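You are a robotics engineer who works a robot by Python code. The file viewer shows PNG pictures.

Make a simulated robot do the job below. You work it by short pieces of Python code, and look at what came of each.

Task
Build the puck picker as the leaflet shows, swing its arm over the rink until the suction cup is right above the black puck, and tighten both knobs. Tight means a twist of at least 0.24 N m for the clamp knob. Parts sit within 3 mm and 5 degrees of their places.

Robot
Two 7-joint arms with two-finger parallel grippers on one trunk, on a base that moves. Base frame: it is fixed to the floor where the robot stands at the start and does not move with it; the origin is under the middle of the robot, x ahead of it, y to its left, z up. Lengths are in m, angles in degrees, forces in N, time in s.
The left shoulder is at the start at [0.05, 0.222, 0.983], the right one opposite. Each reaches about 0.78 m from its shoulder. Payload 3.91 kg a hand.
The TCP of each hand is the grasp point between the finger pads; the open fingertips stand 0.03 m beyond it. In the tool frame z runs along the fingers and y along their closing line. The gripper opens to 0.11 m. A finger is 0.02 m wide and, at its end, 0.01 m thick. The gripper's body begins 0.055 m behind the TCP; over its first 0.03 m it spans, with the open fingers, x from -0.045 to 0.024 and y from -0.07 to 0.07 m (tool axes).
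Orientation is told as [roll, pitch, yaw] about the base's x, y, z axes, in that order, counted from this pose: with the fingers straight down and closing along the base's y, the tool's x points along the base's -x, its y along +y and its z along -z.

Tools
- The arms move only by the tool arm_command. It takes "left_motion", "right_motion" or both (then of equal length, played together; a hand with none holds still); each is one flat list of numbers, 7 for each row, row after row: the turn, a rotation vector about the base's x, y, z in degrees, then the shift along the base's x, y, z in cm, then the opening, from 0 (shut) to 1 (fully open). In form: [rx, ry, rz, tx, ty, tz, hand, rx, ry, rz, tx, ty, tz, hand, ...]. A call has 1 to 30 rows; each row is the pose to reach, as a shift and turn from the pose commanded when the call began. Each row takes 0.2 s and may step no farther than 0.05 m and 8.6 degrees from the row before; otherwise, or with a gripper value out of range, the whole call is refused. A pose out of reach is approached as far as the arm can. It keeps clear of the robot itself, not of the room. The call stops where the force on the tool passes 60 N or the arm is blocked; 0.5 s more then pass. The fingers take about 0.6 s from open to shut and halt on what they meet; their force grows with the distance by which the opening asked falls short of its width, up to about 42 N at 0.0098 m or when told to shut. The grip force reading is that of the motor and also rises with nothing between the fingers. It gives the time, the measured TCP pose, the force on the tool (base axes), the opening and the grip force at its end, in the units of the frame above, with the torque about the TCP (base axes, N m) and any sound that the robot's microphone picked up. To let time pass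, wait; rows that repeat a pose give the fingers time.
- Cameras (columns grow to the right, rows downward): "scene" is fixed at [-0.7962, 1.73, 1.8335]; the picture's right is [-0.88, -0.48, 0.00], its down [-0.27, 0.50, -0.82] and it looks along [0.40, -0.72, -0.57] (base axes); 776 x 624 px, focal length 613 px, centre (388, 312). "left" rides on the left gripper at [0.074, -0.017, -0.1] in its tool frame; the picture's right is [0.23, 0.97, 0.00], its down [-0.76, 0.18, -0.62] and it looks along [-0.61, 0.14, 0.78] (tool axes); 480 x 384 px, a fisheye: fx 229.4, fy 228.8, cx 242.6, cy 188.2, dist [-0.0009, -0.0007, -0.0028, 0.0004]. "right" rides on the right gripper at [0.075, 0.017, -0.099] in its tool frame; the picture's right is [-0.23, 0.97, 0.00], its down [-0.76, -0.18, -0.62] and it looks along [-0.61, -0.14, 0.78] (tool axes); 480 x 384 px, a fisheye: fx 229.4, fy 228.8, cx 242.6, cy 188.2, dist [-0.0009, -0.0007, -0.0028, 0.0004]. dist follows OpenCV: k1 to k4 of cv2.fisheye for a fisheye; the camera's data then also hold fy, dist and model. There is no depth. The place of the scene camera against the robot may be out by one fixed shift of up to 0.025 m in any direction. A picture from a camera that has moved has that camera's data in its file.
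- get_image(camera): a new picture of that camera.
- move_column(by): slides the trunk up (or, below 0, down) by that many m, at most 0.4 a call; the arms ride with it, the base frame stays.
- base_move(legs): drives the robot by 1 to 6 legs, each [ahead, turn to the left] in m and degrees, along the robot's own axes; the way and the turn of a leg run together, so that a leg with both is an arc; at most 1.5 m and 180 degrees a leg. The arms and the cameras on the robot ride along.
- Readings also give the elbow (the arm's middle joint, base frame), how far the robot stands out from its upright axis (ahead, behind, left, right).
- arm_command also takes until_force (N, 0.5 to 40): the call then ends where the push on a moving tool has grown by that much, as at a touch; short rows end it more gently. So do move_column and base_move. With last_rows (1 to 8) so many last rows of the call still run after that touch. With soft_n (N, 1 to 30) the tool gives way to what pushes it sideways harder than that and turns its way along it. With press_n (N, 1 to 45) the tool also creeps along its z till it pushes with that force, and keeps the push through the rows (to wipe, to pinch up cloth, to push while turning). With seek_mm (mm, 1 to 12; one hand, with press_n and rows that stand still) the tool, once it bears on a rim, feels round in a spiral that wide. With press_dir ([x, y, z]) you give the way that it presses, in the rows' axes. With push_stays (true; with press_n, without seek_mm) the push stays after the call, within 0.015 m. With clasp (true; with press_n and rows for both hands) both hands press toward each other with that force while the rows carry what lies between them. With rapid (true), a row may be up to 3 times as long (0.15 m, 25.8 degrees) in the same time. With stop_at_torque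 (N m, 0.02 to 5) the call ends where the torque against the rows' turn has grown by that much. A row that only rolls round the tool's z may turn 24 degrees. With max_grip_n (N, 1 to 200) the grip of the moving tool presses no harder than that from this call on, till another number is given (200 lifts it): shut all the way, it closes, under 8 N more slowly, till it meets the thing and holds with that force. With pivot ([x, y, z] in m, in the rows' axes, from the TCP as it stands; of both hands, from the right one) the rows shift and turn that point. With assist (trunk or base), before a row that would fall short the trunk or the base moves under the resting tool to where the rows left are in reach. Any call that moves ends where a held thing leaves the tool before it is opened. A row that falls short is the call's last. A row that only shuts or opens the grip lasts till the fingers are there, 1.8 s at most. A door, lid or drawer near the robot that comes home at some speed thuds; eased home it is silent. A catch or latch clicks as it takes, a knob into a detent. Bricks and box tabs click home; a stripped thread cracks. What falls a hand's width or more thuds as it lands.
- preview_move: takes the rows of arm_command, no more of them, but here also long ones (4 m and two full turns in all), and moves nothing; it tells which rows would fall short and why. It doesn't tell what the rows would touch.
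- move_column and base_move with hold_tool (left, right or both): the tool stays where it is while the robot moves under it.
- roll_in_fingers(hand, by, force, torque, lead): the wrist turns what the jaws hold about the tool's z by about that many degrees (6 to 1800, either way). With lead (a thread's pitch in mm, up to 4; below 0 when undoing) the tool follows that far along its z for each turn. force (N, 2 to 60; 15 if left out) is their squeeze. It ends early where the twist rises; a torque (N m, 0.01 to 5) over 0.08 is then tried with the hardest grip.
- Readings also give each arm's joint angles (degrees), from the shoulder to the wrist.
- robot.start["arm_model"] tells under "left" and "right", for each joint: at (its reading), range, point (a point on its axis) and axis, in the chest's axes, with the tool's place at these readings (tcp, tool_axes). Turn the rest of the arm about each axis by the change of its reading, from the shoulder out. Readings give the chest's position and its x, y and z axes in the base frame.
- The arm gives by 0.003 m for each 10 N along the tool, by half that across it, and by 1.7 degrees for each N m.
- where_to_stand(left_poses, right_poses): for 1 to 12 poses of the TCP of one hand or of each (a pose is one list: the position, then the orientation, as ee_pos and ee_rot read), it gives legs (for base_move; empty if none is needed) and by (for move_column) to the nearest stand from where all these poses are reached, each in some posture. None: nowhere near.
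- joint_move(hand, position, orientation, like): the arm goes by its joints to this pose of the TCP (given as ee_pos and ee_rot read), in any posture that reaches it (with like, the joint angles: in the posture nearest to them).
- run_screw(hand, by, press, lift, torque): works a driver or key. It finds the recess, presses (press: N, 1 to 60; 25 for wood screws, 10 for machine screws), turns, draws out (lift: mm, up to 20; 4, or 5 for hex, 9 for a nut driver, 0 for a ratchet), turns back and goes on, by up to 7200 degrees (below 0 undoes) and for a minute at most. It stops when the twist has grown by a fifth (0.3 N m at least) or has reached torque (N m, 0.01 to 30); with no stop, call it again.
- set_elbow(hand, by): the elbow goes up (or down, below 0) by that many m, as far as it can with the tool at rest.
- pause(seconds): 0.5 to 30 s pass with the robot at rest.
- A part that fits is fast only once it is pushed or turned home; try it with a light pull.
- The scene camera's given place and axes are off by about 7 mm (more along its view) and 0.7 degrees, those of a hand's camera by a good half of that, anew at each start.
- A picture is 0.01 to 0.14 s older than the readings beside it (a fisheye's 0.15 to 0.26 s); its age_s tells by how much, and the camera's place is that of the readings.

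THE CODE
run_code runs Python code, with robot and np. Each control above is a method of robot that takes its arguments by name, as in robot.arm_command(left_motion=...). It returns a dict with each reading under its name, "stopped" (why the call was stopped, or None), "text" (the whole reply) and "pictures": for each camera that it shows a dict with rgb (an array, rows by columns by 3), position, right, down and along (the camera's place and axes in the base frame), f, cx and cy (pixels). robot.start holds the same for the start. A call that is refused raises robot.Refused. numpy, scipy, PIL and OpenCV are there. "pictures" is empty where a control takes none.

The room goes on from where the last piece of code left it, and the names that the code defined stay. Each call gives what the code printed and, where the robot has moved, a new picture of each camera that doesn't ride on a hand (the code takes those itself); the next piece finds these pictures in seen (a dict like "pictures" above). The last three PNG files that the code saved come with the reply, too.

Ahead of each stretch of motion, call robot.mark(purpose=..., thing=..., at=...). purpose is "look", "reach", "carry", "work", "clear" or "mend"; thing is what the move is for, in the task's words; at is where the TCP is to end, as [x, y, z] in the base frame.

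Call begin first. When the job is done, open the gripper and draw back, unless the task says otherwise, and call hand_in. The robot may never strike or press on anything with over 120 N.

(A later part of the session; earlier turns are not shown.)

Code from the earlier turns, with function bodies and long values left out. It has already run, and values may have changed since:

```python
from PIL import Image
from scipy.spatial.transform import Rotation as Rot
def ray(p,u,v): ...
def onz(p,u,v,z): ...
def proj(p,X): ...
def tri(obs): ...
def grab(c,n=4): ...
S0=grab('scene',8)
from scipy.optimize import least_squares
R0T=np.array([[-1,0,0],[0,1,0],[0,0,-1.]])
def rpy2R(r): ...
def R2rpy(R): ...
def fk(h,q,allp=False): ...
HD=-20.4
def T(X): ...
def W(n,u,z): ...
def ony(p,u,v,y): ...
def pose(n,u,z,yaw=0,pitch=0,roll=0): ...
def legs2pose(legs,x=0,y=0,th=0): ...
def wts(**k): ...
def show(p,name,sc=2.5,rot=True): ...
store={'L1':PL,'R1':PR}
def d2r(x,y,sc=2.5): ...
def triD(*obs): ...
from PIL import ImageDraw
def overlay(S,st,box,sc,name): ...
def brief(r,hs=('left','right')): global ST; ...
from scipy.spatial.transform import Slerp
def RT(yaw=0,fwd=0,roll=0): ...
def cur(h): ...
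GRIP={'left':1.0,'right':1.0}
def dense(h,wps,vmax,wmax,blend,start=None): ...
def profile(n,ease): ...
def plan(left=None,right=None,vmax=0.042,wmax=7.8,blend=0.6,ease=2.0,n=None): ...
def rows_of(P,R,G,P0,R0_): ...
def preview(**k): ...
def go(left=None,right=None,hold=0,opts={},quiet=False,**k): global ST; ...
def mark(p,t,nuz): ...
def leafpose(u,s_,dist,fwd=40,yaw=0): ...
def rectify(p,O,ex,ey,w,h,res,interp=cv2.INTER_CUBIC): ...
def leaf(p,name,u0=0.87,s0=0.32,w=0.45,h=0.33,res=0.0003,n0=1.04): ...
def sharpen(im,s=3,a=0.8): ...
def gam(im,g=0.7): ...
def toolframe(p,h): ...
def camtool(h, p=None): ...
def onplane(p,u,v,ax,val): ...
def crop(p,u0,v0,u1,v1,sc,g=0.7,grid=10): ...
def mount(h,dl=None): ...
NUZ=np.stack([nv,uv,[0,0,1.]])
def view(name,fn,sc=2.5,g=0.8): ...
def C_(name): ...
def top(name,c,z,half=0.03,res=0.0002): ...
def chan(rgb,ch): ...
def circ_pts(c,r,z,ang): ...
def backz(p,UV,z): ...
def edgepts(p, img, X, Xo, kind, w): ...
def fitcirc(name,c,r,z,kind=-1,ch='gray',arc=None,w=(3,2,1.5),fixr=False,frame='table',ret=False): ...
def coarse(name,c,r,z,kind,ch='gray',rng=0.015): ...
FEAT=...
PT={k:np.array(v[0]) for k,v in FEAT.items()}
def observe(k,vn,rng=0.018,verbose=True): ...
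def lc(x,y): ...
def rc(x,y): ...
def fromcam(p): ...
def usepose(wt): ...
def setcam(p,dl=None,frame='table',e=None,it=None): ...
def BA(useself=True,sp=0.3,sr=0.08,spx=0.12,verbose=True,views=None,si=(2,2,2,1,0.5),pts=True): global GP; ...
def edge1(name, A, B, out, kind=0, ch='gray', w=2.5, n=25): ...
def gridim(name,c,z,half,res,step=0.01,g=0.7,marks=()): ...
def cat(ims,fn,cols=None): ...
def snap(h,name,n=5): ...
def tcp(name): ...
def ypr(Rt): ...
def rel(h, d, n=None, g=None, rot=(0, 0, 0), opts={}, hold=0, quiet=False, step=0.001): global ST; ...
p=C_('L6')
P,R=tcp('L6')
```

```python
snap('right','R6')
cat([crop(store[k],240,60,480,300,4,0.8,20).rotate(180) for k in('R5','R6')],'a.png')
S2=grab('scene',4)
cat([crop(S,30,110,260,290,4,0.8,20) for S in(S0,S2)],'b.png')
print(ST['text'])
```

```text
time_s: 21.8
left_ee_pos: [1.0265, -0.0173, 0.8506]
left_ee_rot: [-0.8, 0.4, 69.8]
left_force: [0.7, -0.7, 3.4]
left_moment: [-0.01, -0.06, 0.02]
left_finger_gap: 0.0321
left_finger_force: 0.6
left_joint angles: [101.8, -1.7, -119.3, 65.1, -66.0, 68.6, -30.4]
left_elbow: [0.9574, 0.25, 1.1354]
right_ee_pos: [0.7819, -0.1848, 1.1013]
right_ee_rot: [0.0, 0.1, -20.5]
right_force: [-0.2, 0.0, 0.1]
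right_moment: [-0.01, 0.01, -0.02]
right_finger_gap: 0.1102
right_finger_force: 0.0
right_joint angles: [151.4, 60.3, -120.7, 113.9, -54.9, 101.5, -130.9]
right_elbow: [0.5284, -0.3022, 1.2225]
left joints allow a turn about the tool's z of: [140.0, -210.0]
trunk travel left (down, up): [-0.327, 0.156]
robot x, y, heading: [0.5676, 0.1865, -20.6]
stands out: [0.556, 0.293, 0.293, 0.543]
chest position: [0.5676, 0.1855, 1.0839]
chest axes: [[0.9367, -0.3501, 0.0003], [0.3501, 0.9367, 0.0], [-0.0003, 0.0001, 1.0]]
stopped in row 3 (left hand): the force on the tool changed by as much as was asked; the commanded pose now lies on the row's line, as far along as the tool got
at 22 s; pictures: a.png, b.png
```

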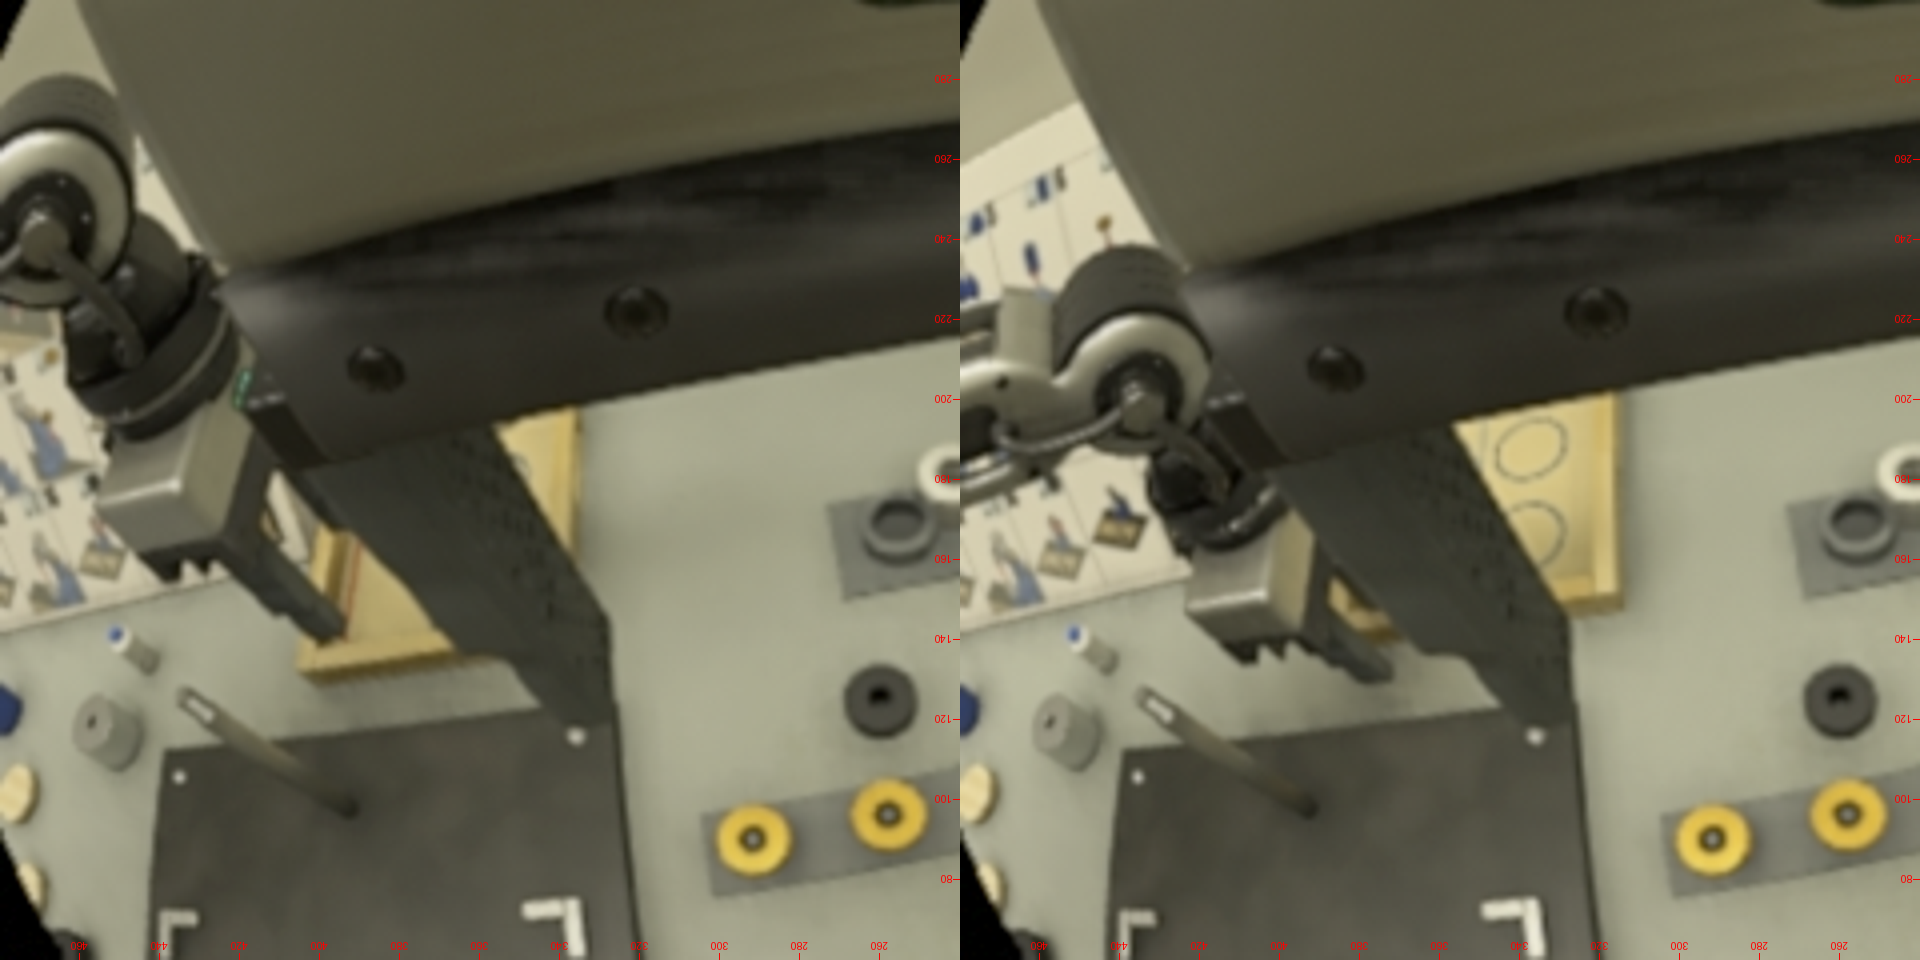

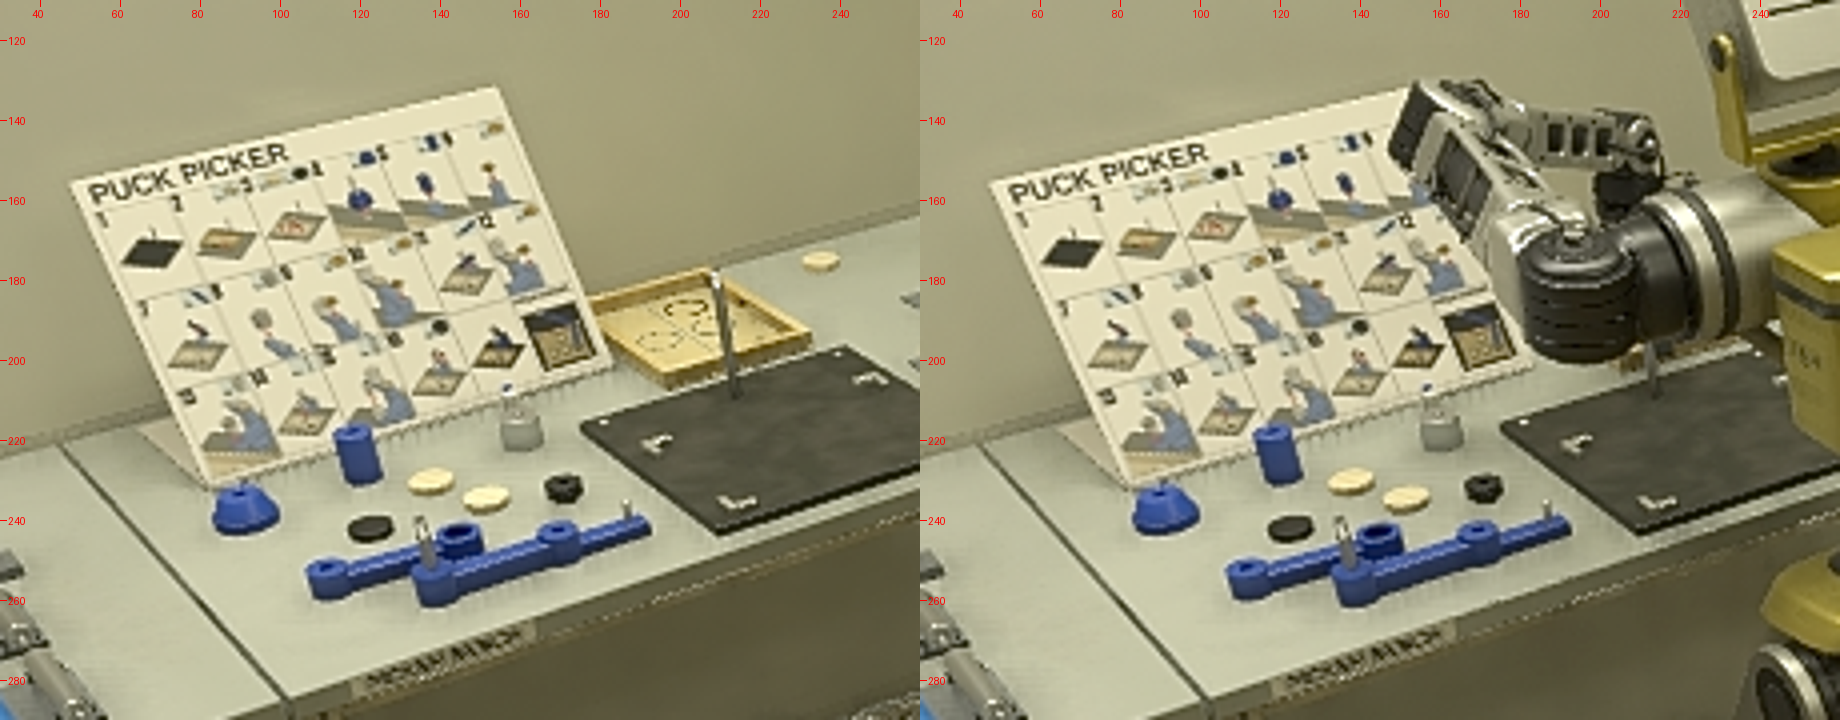

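```python
RINGS={'F':(-0.065,-0.0277),'M':(0,-0.0277),'K':(0.065,-0.0277),'L':(0,0.0353)}  # in rink frame at yaw 0
def rot2(a): a=np.radians(a);return np.array([[np.cos(a),-np.sin(a)],[np.sin(a),np.cos(a)]])
def rinkfit(vn,c0,a0,z,keys='FML',rng=0.008):
    pts={}
    for k in keys:
        c=np.array(c0)+rot2(a0)@RINGS[k];r=0.0223 if k!='K' else 0.0212
        if rng: c,mx=coarse(vn,c,r,z,'dark','r',rng)
        o=fitcirc(vn,c,r,z,'dark','r')
        if o is not None and o['n']>25: pts[k]=o['c'];print(k,(o['c']*1000).round(1),round(o['r']*1000,2),o['n'])
    x=least_squares(lambda x:np.concatenate([(x[:2]+rot2(x[2])@RINGS[k]-v)*1000 for k,v in pts.items()]),[*c0,a0],x_scale=[1e-3,1e-3,1]);print('rink',x.x,x.fun.round(2));return x.x
o=fitcirc('L6',PT['screwR'],0.003,0.812);print(o['c'],PT['screwR'])
rk=rinkfit('L6',(1.0935,0.2915),-1.3,0.8035,'FML')
g=rk[:2]+rot2(rk[2])@[-0.114,0];print(g)
```

```text
[0.9031 0.256 ] [0.9047 0.2571 0.812 ]
F [1028.7  263.6] 22.54 48
M [1093.7  261.9] 22.66 48
L [1095.  325.] 22.53 72
rink [ 1.0943  0.2897 -1.3043] [-0.04 -0.09 -0.05  0.14  0.09 -0.05]
[0.9803 0.2923]
at 22 s; pictures: none, as the robot has not moved
```

```python
P,R=tcp('L6');off=T(cur('left')[0])-P;print(off)
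tg=np.array([g[0]-0.0004,g[1]+0.0004,0.857])+[off[0],off[1],0]
mark('mend','the rink',tg)
c0=T(cur('left')[0])
r=go(left=[(c0+[0,0,0.008],None,0.33),(tg+[0,0,0.002],RT(88.7),0.33),(tg,RT(88.7),0.33)],vmax=0.02,blend=0.2)
snap('left','L7');P,R=tcp('L7');print(P,ypr(R))
o=fitcirc('L7',PT['screwR'],0.003,0.812);print(o['c'],PT['screwR'])
rk=rinkfit('L7',rk[:2],rk[2],0.8035,'FML');g=rk[:2]+rot2(rk[2])@[-0.114,0];print(g)
view('L7','left.png')
```

```text
[ 0.0011  0.0008 -0.0011]
t 23.1 stopped: None
left nuz [0.9808 0.2934 0.8551] rot [ 1.  -0.3 88.4] F [0.2 0.4 0.7] M [0.02 0.02 0.01] gap 0.0363 0.0 q [97.0, -13.3, -117.0, 45.2, -63.8, 76.1, -38.1]
 > left joints allow a turn about the tool's z of [130.0, -220.0]
chest [0.4675 0.3718 1.0841] -20.6
[0.9789 0.2945 0.855 ] [ 0.9682 -0.3944 88.3177]
[0.9045 0.2566] [0.9047 0.2571 0.812 ]
F [1028.1  263.2] 22.25 72
M [1092.2  261.6] 22.28 72
L [1093.8  323.8] 22.24 72
rink [ 1.0932  0.289  -1.4363] [-0.59 -0.26  0.3  -0.27  0.3   0.53]
[0.9792 0.2919]
at 23 s; pictures: scene, left.png
```

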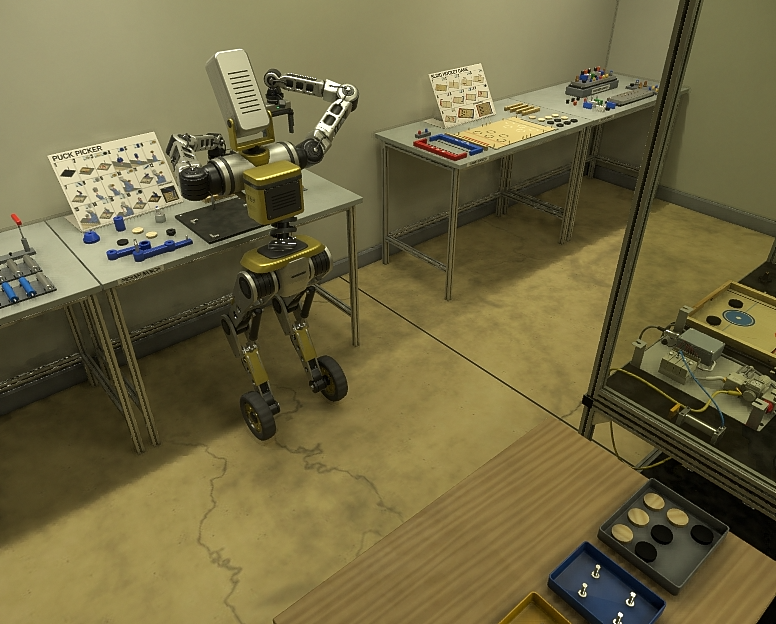

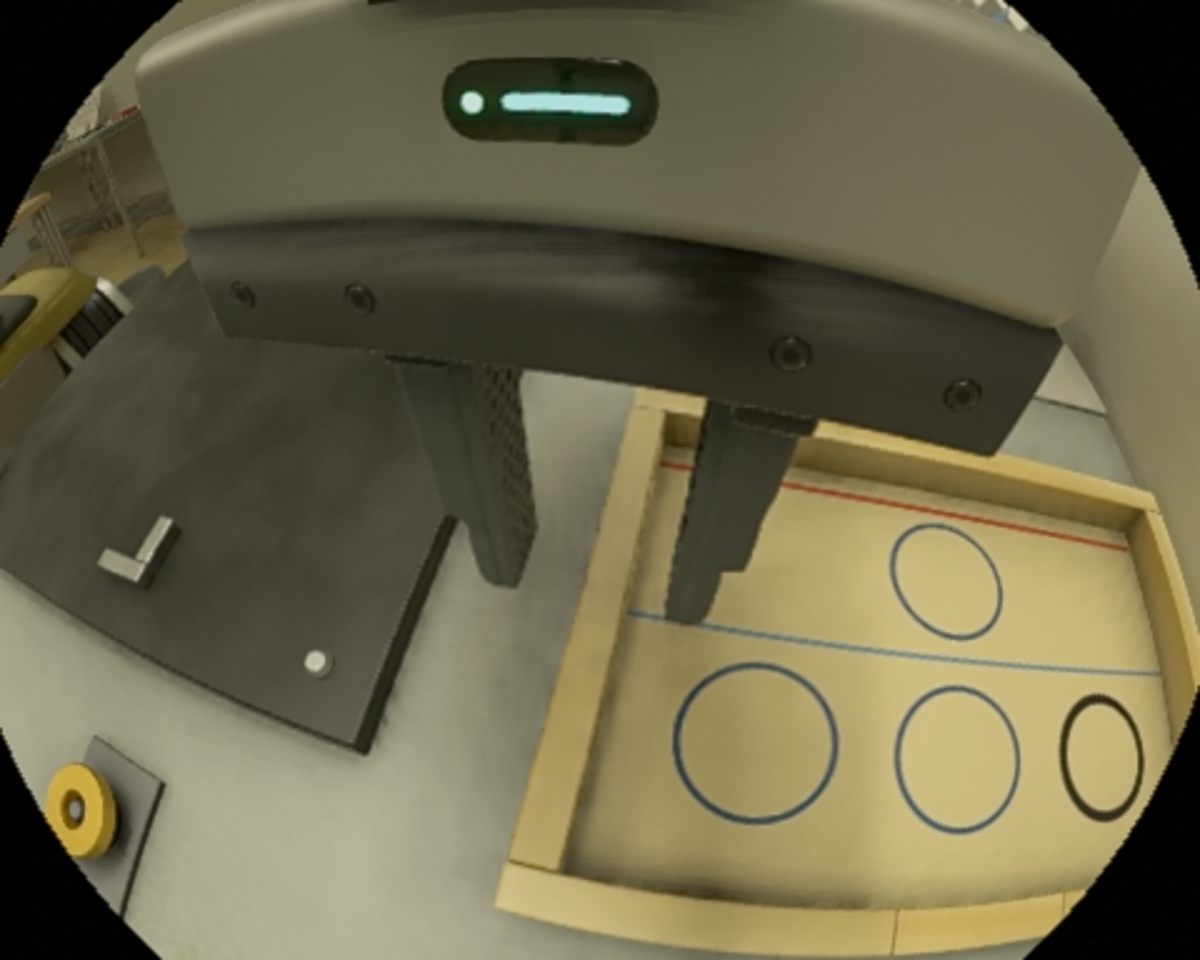

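```python
def meas(h): return np.array(ST[h+'_ee_pos']),rpy2R(ST[h+'_ee_rot'])
CMD={h:meas(h) for h in('left','right')}
def cur(h): return CMD[h]
def adapt(h,k=0.35):
    P,R=CMD[h];Pm,Rm=meas(h)
    CMD[h]=(P+k*(Pm-P),Rot.from_rotvec(k*Rot.from_matrix(Rm@R.T).as_rotvec()).as_matrix()@R)
def snap(h,name,n=5):
    p=grab(h,n);p['h']=h;p['P0'],p['R0']=meas(h);p['P'],p['R']=fromcam(p);p['gap']=ST[h+'_finger_gap'];p['q']=ST[h+'_joint angles'];store[name]=p;return p
def afterstop(h,P0,R0_,P,R):
    # commanded pose lies on the path, as far as the tool got
    Ps=np.vstack([P0,P]);Rs=np.concatenate([[R0_],R]);t=np.linspace(0,len(P),50*len(P)+1)
    PP=np.stack([np.interp(t,np.arange(len(Ps)),Ps[:,k]) for k in range(3)],1);RR=Slerp(np.arange(len(Ps)),Rot.from_matrix(Rs))(t)
    Pm,Rm=meas(h);d=np.linalg.norm(PP-Pm,axis=1)**2+(0.05*(RR*Rot.from_matrix(Rm).inv()).magnitude())**2
    i=d.argmin();CMD[h]=(PP[i],RR[i].as_matrix())
def run(pl,opts={},quiet=False,free=False):
    global ST
    n=len(next(iter(pl.values()))[0]);nch=(n+29)//30;edges=np.linspace(0,n,nch+1).round().astype(int)
    for a,b in zip(edges[:-1],edges[1:]):
        args={h+'_motion':rows_of(P[a:b],R[a:b],G[a:b],*CMD[h]) for h,(P,R,G) in pl.items()}
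        r=robot.arm_command(**args,**opts);ST=r
        for h,(P,R,G) in pl.items():
            if r['stopped']: afterstop(h,*CMD[h],P[a:b],R[a:b])
            else: CMD[h]=(P[b-1],R[b-1])
            GRIP[h]=float(G[b-1])
        if r['stopped']: break
    if free and not r['stopped']:
        for h in pl: adapt(h)
    if not quiet: brief(r,list(pl))
    return r
def brief(r,hs=('left','right')):
    global ST
    ST=r
    print('t',r['time_s'],'stopped:',r['stopped'] and r['stopped'][:150])
    for h in hs:
        print(h,'nuz',(T(np.array(r[h+'_ee_pos']))*1000).round(1),'rot',np.array(r[h+'_ee_rot'])-[0,0,HD],'cmd',(T(CMD[h][0])*1000).round(1),(R2rpy(CMD[h][1])-[0,0,HD]).round(1),'F',T(np.array(r[h+'_force'])).round(1),'M',T(np.array(r[h+'_moment'])).round(2),'gap',r[h+'_finger_gap'],r[h+'_finger_force'],'q',np.round(r[h+'_joint angles']).astype(int))
    known={'stopped','text','pictures','time_s','trunk travel left (down, up)','robot x, y, heading','stands out','chest position','chest axes'}
    for k,v in r.items():
        if k in known or 'joints allow' in k or k.startswith('stopped in'): continue
        if (k.startswith('left_') or k.startswith('right_')) and k.split('_',1)[1] in('ee_pos','ee_rot','force','moment','finger_gap','finger_force','joint angles','elbow'): continue
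        print(' >',k,v)
def go(left=None,right=None,hold=0,opts={},quiet=False,free=True,**k):
    pl=plan(left,right,**k)
    if hold: pl={h:tuple(np.concatenate([A]+[A[-1:]]*hold) for A in v) for h,v in pl.items()}
    return run(pl,opts,quiet,free)
def line(h,to=None,d=None,R=None,n=None,g=None,opts={},hold=0,quiet=False,step=0.001,fr=None):
    P0,R0_=CMD[h];P1=W(*to) if to is not None else P0+W(*d);R1=R0_ if R is None else R
    n=n or max(1,int(np.ceil(np.linalg.norm(P1-P0)/step-1e-6)))
    t=np.r_[np.arange(1,n+1)/n if fr is None else fr,np.ones(hold)]
    return run({h:(P0+t[:,None]*(P1-P0),Slerp([0,1],Rot.from_matrix([R0_,R1]))(t).as_matrix(),np.full(len(t),GRIP[h] if g is None else g))},opts,quiet)
def grip(h,g,N=None,hold=0,quiet=False):
    return line(h,d=(0,0,0),n=1,g=g,opts={} if N is None else dict(max_grip_n=N),hold=hold,quiet=quiet)
def cmdT(h): return T(CMD[h][0])
c0=cmdT('left')
mark('reach','the rink',c0+[0,-0.002,-0.019])
r=line('left',to=c0+[0.0003,-0.0022,-0.019],R=RT(88.6),n=6,opts=dict(until_force=4))
if not r['stopped']:
    r=grip('left',0,200)
snap('left','L8');P,R=tcp('L8');print(P,ypr(R))
rk=rinkfit('L8',rk[:2],rk[2],0.8035,'FMLK');view('L8','left.png')
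```

```text
t 24.8 stopped: None
left nuz [980.8 292.5 836.7] rot [-0.3  0.  88.5] cmd [981.1 291.2 836.1] [ 0.   0.  88.6] F [-0.3 -0.2  0.3] M [-0.01  0.01 -0.01] gap 0.0363 0.0 q [  95  -14 -118   46  -65   73  -37]
t 25.4 stopped: None
left nuz [980.9 292.4 837. ] rot [-0.3  0.  88.5] cmd [981.1 291.2 836.1] [ 0.   0.  88.6] F [ 0.2 -0.6  1.1] M [-0.05 -0.05 -0.03] gap 0.0111 42.1 q [  95  -14 -118   46  -65   73  -37]
 > left_mean force [-0.18, -0.02, -0.01]
 > right_mean force [0.11, -0.03, -0.11]
[0.98   0.2918 0.8359] [-0.3885 -0.0568 88.4789]
F [1028.1  264.3] 22.29 70
M [1092.5  262.8] 22.37 72
L [1093.9  325.2] 22.32 72
K [1157.7  261.6] 20.84 45
rink [ 1.0933  0.2904 -1.1389] [-0.41 -0.27  0.25 -0.09  0.11  0.54  0.04 -0.18]
at 25 s; pictures: scene, left.png
```

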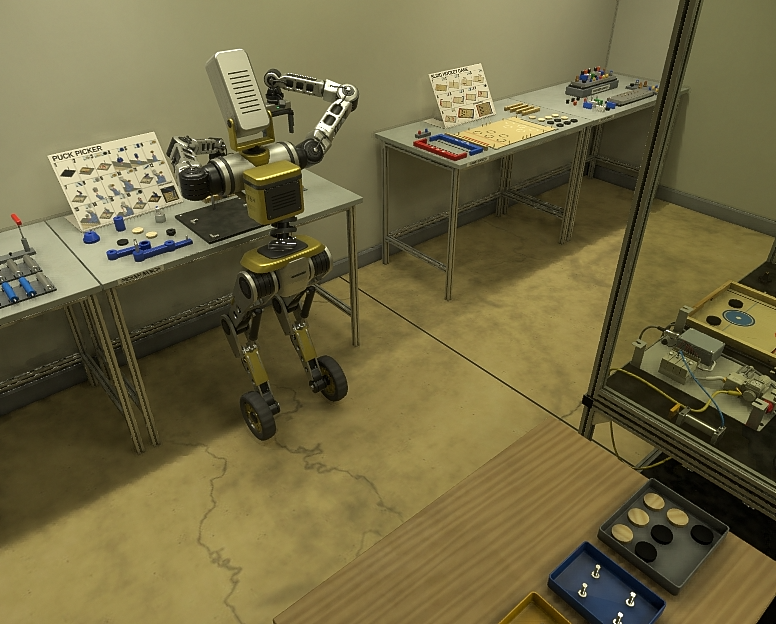

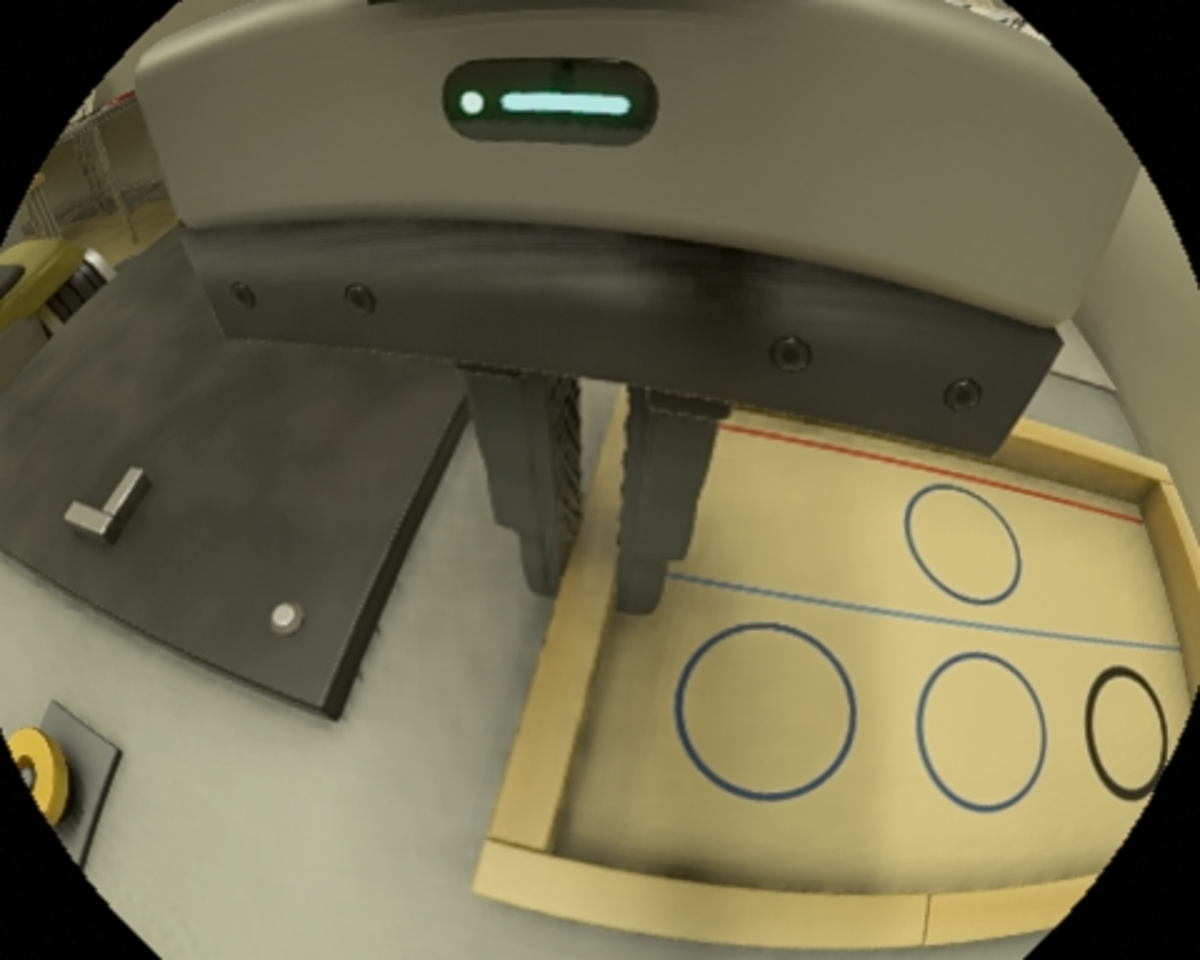

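```python
def pose6(vn,keys='FMLK',x0=None,frame='table'):
    # full pose of rink from its rings; x=(cn,cu,cz of floor centre, roll,pitch,yaw)
    p=setcam(store[vn],frame=frame);img=chan(p['rgb'],'r');x=np.array(x0,float)
    ang=np.linspace(0,2*np.pi,60,endpoint=False)
    for w in(6,3,1.5):
        R=Rot.from_euler('xyz',x[3:],degrees=True).as_matrix();data=[]
        for k in keys:
            r=0.0223 if k!='K' else 0.0211
            U,g,ok=edgepts(p,img,x[:3]+circ_pts(RINGS[k],r,0,ang)@R.T,x[:3]+circ_pts(RINGS[k],r*1.02,0,ang)@R.T,'dark',w)
            ok&=g>0.3*np.percentile(g,75);data.append((k,r,np.array([ray(p,*u) for u in U[ok]])))
        def f(x):
            R=Rot.from_euler('xyz',x[3:],degrees=True).as_matrix();o=R.T@(p['position']-x[:3]);res=[]
            for k,r,D in data:
                if len(D)==0: continue
                D=D@R;Q=o+D*(-o[2]/D[:,2:3]);res.append((np.linalg.norm(Q[:,:2]-RINGS[k],axis=1)-r)*1000)
            return np.concatenate(res)
        sol=least_squares(f,x,loss='cauchy',f_scale=0.15,x_scale=[1e-3]*3+[1]*3);x=sol.x
    print(vn,'rink',(x[:3]*1000).round(1),x[3:].round(2),'sd',np.median(np.abs(sol.fun)).round(2),len(sol.fun));return x
x8=pose6('L8',x0=[1.0933,0.2904,0.8035,0,0,-1.2])
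def rel_pose(vn,x):
    P,R=tcp(vn);Rr=Rot.from_euler('xyz',x[3:],degrees=True).as_matrix();return R.T@(x[:3]-P),R.T@Rr
def abs_pose(vn,rp):
    P,R=tcp(vn);return np.r_[P+R@rp[0],Rot.from_matrix(R@rp[1]).as_euler('xyz',degrees=True)]
rp8=rel_pose('L8',x8)
c0=cmdT('left')
mark('carry','the rink',(0.7303,0.501,0.847))
r=go(left=[(c0+[-0.005,0.005,0.10],None)],vmax=0.02,ease=2.5,hold=1)
snap('left','L9');xa=abs_pose('L9',rp8);print(xa);x9=pose6('L9',x0=xa+[0,0,-0.003,0,1.5,0]);view('L9','left.png')
```

```text
L8 rink [1093.7  290.6  802.8] [-0.19 -0.2  -1.36] sd 0.2 240
t 27.6 stopped: None
left nuz [974.5 296.3 937.9] rot [-0.3  0.  88.5] cmd [975.6 296.2 936.7] [-0.1  0.  88.6] F [-0.2 -0.1 -1.4] M [-0.    0.21 -0.01] gap 0.0111 42.4 q [ 106  -10 -112   50  -62   82  -36]
[ 1.0886  0.2946  0.9034 -0.1404 -0.1377 -1.3118]
L9 rink [1088.6  294.5  903.3] [-0.12 -0.14 -1.31] sd 0.21 240
at 28 s; pictures: scene, left.png
```

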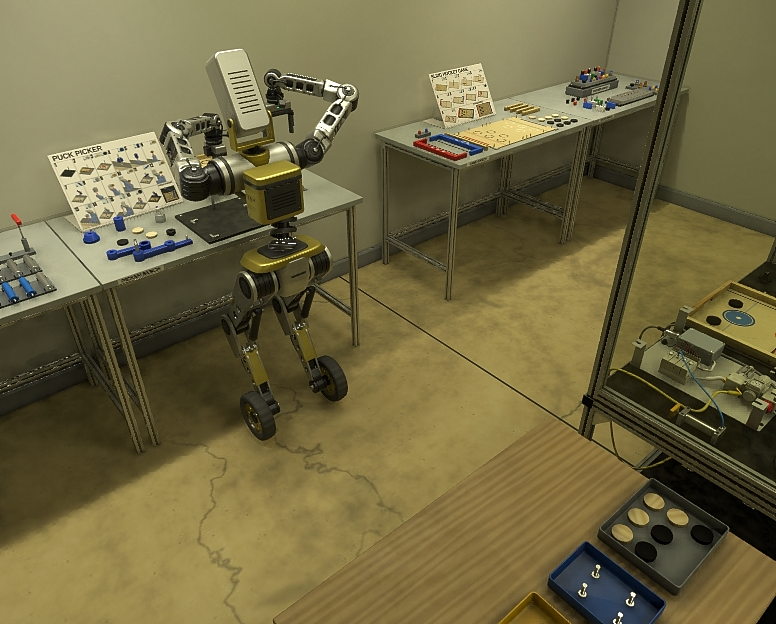

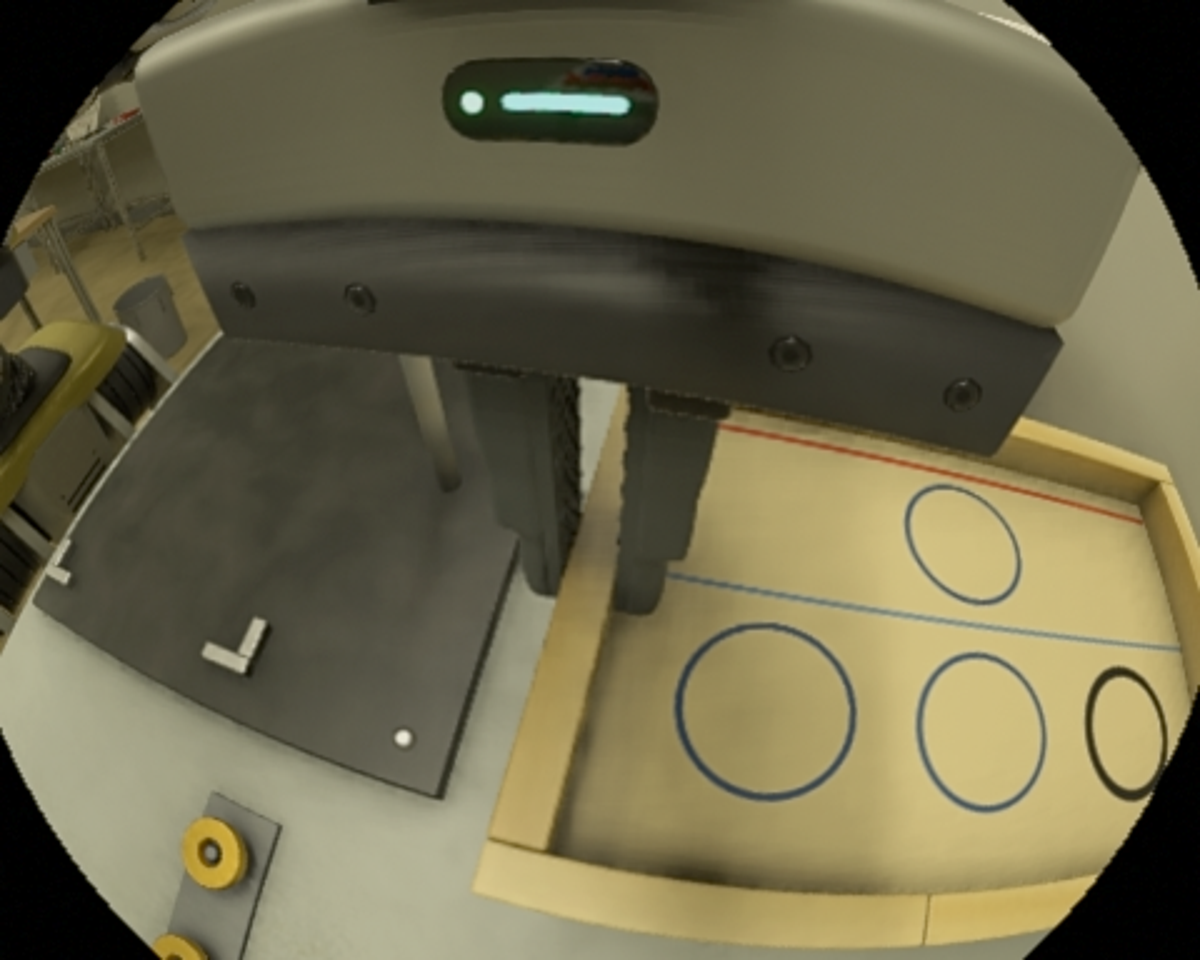

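```python
rp9=rel_pose('L9',x9)
Rr=Rot.from_euler('z',-90,degrees=True).as_matrix();Rt=Rr@rp9[1].T;Pt=np.array([0.7303,0.387,0.8145])-Rt@rp9[0];print(Pt,ypr(Rt))
def B(Rt): return NUZ.T@Rt
hov=Pt+[0,0,0.014]
lw=[((0.965,0.305,1.0),RT(86)),((0.86,0.42,1.003),RT(42)),((0.735,0.50,0.995),B(Rt)),((Pt[0],Pt[1],0.93),B(Rt)),(hov,B(Rt))]
preview(left=lw,vmax=0.032,wmax=6.5)
```

```text
[0.7287 0.5006 0.848 ] [-0.1871 -0.2269 -0.1621]
preview 22 rows: every row is in reach
at 28 s; pictures: scene
```

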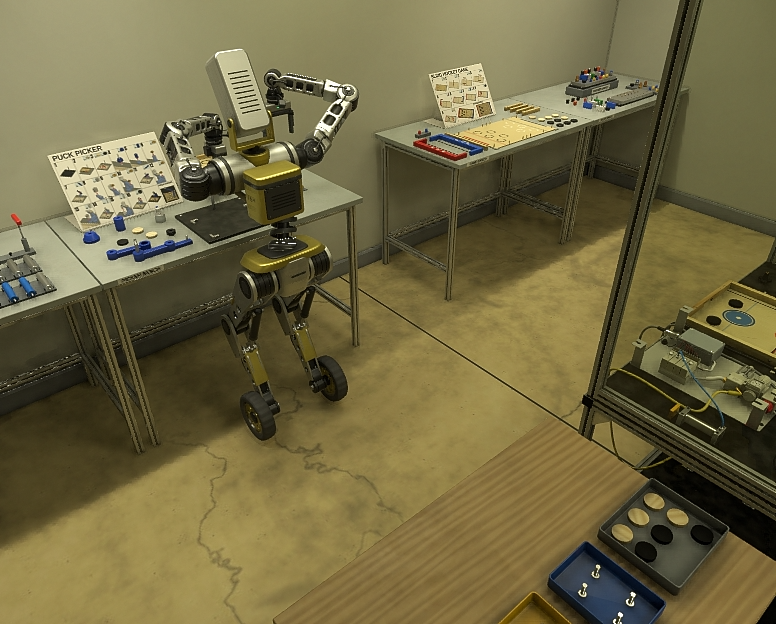

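```python
pl=plan(left=lw,vmax=0.032,wmax=6.5,blend=0.5);cl=[]
for P,R in zip(*pl['left'][:2]):
    P=NUZ@P;R=NUZ@R;c=P+R@rp9[0];Rr=R@rp9[1]
    q=np.array([Rr.T@(np.array([0.877,0.387,z])-c) for z in np.linspace(0.82,0.945,20)])
    d=np.maximum(np.abs(q-[0,0,0.007])-[0.12,0.085,0.011],0);cl.append(np.linalg.norm(d,axis=1).min())
print(np.round(cl,3))
if min(cl)>0.012:
    r=run(pl,free=True)
    snap('left','L10');snap('right','R10');view('L10','left.png');view('R10','right.png')
```

```text
[0.093 0.09  0.086 0.077 0.063 0.047 0.03  0.02  0.02  0.02  0.019 0.018 0.017 0.016 0.015 0.035 0.053 0.059 0.061 0.062 0.062 0.062]
t 32.6 stopped: None
left nuz [728.6 501.1 861.5] rot [-0.1 -0.5 -0.1] cmd [728.7 500.8 861.8] [-0.2 -0.3 -0.1] F [-0.5 -0.3 -1.7] M [ 0.21  0.03 -0.02] gap 0.0111 41.5 q [ 105   41 -115  142  -94   72  -81]
at 33 s; pictures: scene, left.png, right.png
```

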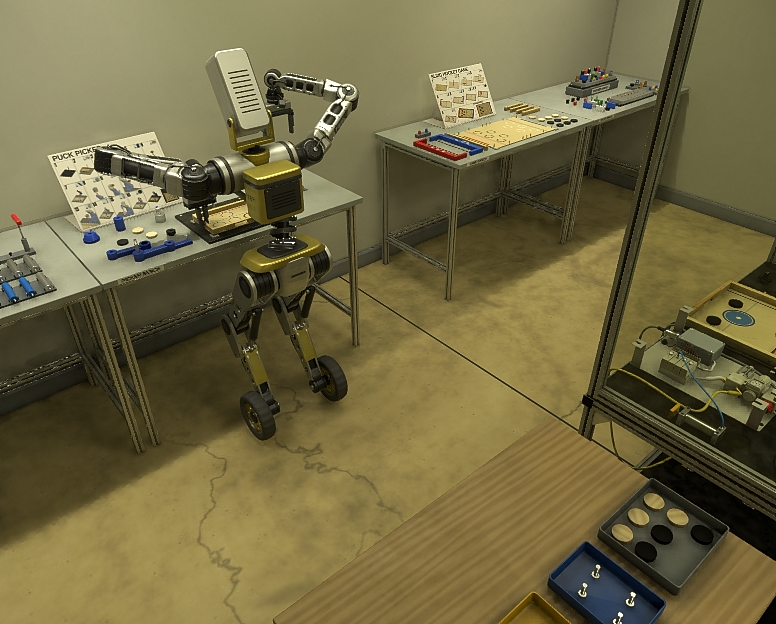

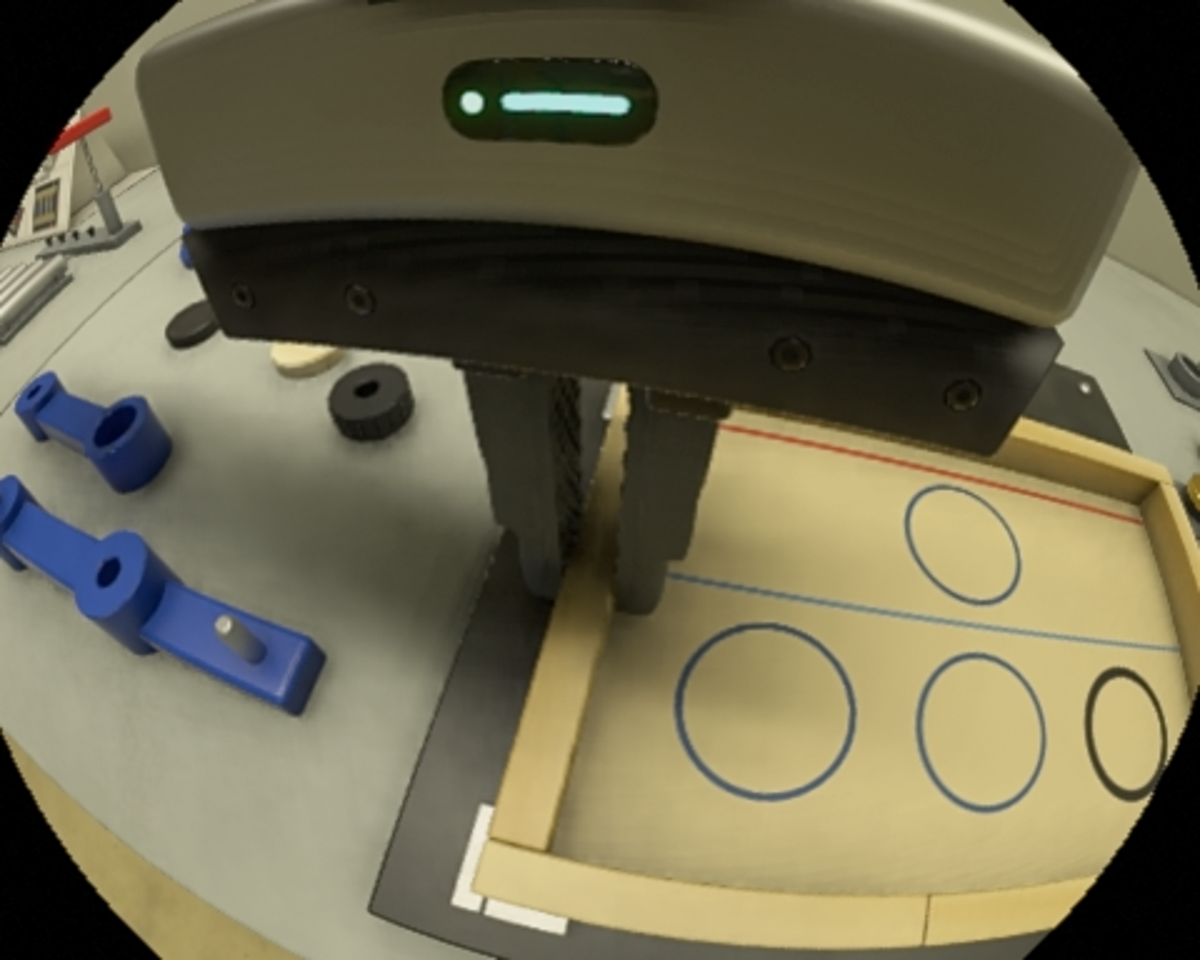

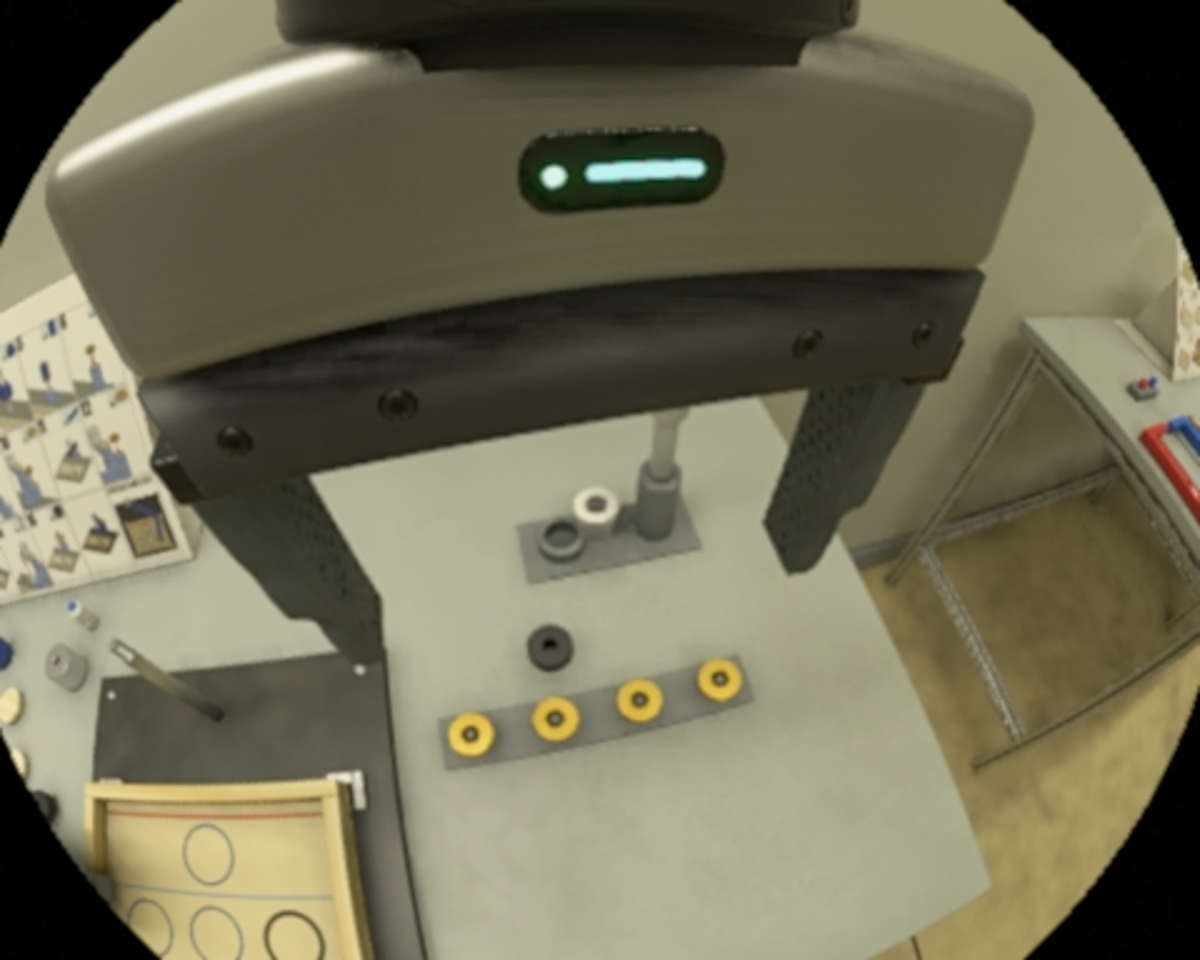

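```python
def ee(vn,A,B_,o,kind=-1,ch='gray',w=2.5):
    x=edge1(vn,A,B_,o,kind,ch,w)
    if x is None: return None
    ax=int(np.abs(o).argmax());return ((np.array([A[ax],B_[ax]])+x*o[ax])*1000).round(1)
for vn in('L10','R10'):
    for k in('screwR','screwL','w1','w2'):
        if vn=='L10' and k!='screwR':continue
        o=fitcirc(vn,PT[k],FEAT[k][1],PT[k][2],-1,FEAT[k][3]);print(vn,k,None if o is None else ((o['c']-PT[k][:2])*1000).round(1))
xa=abs_pose('L10',rp9);print(xa);x10=pose6('L10',x0=xa);xr=pose6('R10',x0=xa)
zt=x10[2]+0.0168;z=0.819
print('L mark outer u',ee('L10',(0.640,0.516,z),(0.662,0.516,z),(0,1,0),w=4),'outer n',ee('L10',(0.6366,0.514,z),(0.6366,0.491,z),(-1,0,0),w=4))
print('L rink left',ee('L10',(0.668,0.507,zt),(0.715,0.507,zt),(0,1,0),ch='yel',w=4),'front',ee('L10',(0.645,0.485,zt),(0.645,0.34,zt),(-1,0,0),ch='yel',w=4))
print('R mark outer u',ee('R10',(0.80,0.258,z),(0.82,0.258,z),(0,-1,0)),'outer n',ee('R10',(0.824,0.262,z),(0.824,0.282,z),(1,0,0)))
print('R5 mark outer u',ee('R5',(0.80,0.258,z),(0.82,0.258,z),(0,-1,0)),'inner',ee('R5',(0.80,0.266,z),(0.812,0.266,z),(0,1,0)),'outer n',ee('R5',(0.824,0.262,z),(0.824,0.282,z),(1,0,0)),'inner',ee('R5',(0.816,0.27,z),(0.816,0.282,z),(-1,0,0)))
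print('R rink back',ee('R10',(0.815,0.29,zt),(0.815,0.48,zt),(1,0,0),ch='yel'),'right bottom',ee('R10',(0.70,0.267,zt-0.02),(0.785,0.267,zt-0.02),(0,-1,0),ch='yel'))
cat([gridim('L10',(0.655,0.50),0.819,0.035,0.0001),gridim('L10',(0.655,0.50),zt,0.035,0.0001),gridim('R10',(0.81,0.275),0.819,0.035,0.0001),gridim('R10',(0.81,0.275),zt,0.035,0.0001)],'a.png',2)
```

```text
L10 screwR [ 3.8 -1.1]
R10 screwR [ 0.5 -0.2]
R10 screwL [0.1 0.4]
R10 w1 [ 0.1 -0.1]
R10 w2 [ 0.1 -0.2]
[  0.7309   0.3889   0.8274   0.181    0.1157 -89.9529]
L10 rink [730.9 388.9 827.3] [  0.14   0.16 -90.04] sd 0.22 240
R10 rink [729.3 387.7 825.9] [  0.37   0.96 -89.66] sd 0.19 193
L mark outer u [516.3 516.3] outer n None
L rink left [508.5 508.5] front [646.6 646.5]
R mark outer u [258. 258.] outer n [824. 824.]
R5 mark outer u [257.9 258.3] inner [265.6 266.1] outer n [823.7 823.9] inner [816.3 816.1]
R rink back [814.6 814.5] right bottom [266.2 266.6]
at 33 s; pictures: a.png
```

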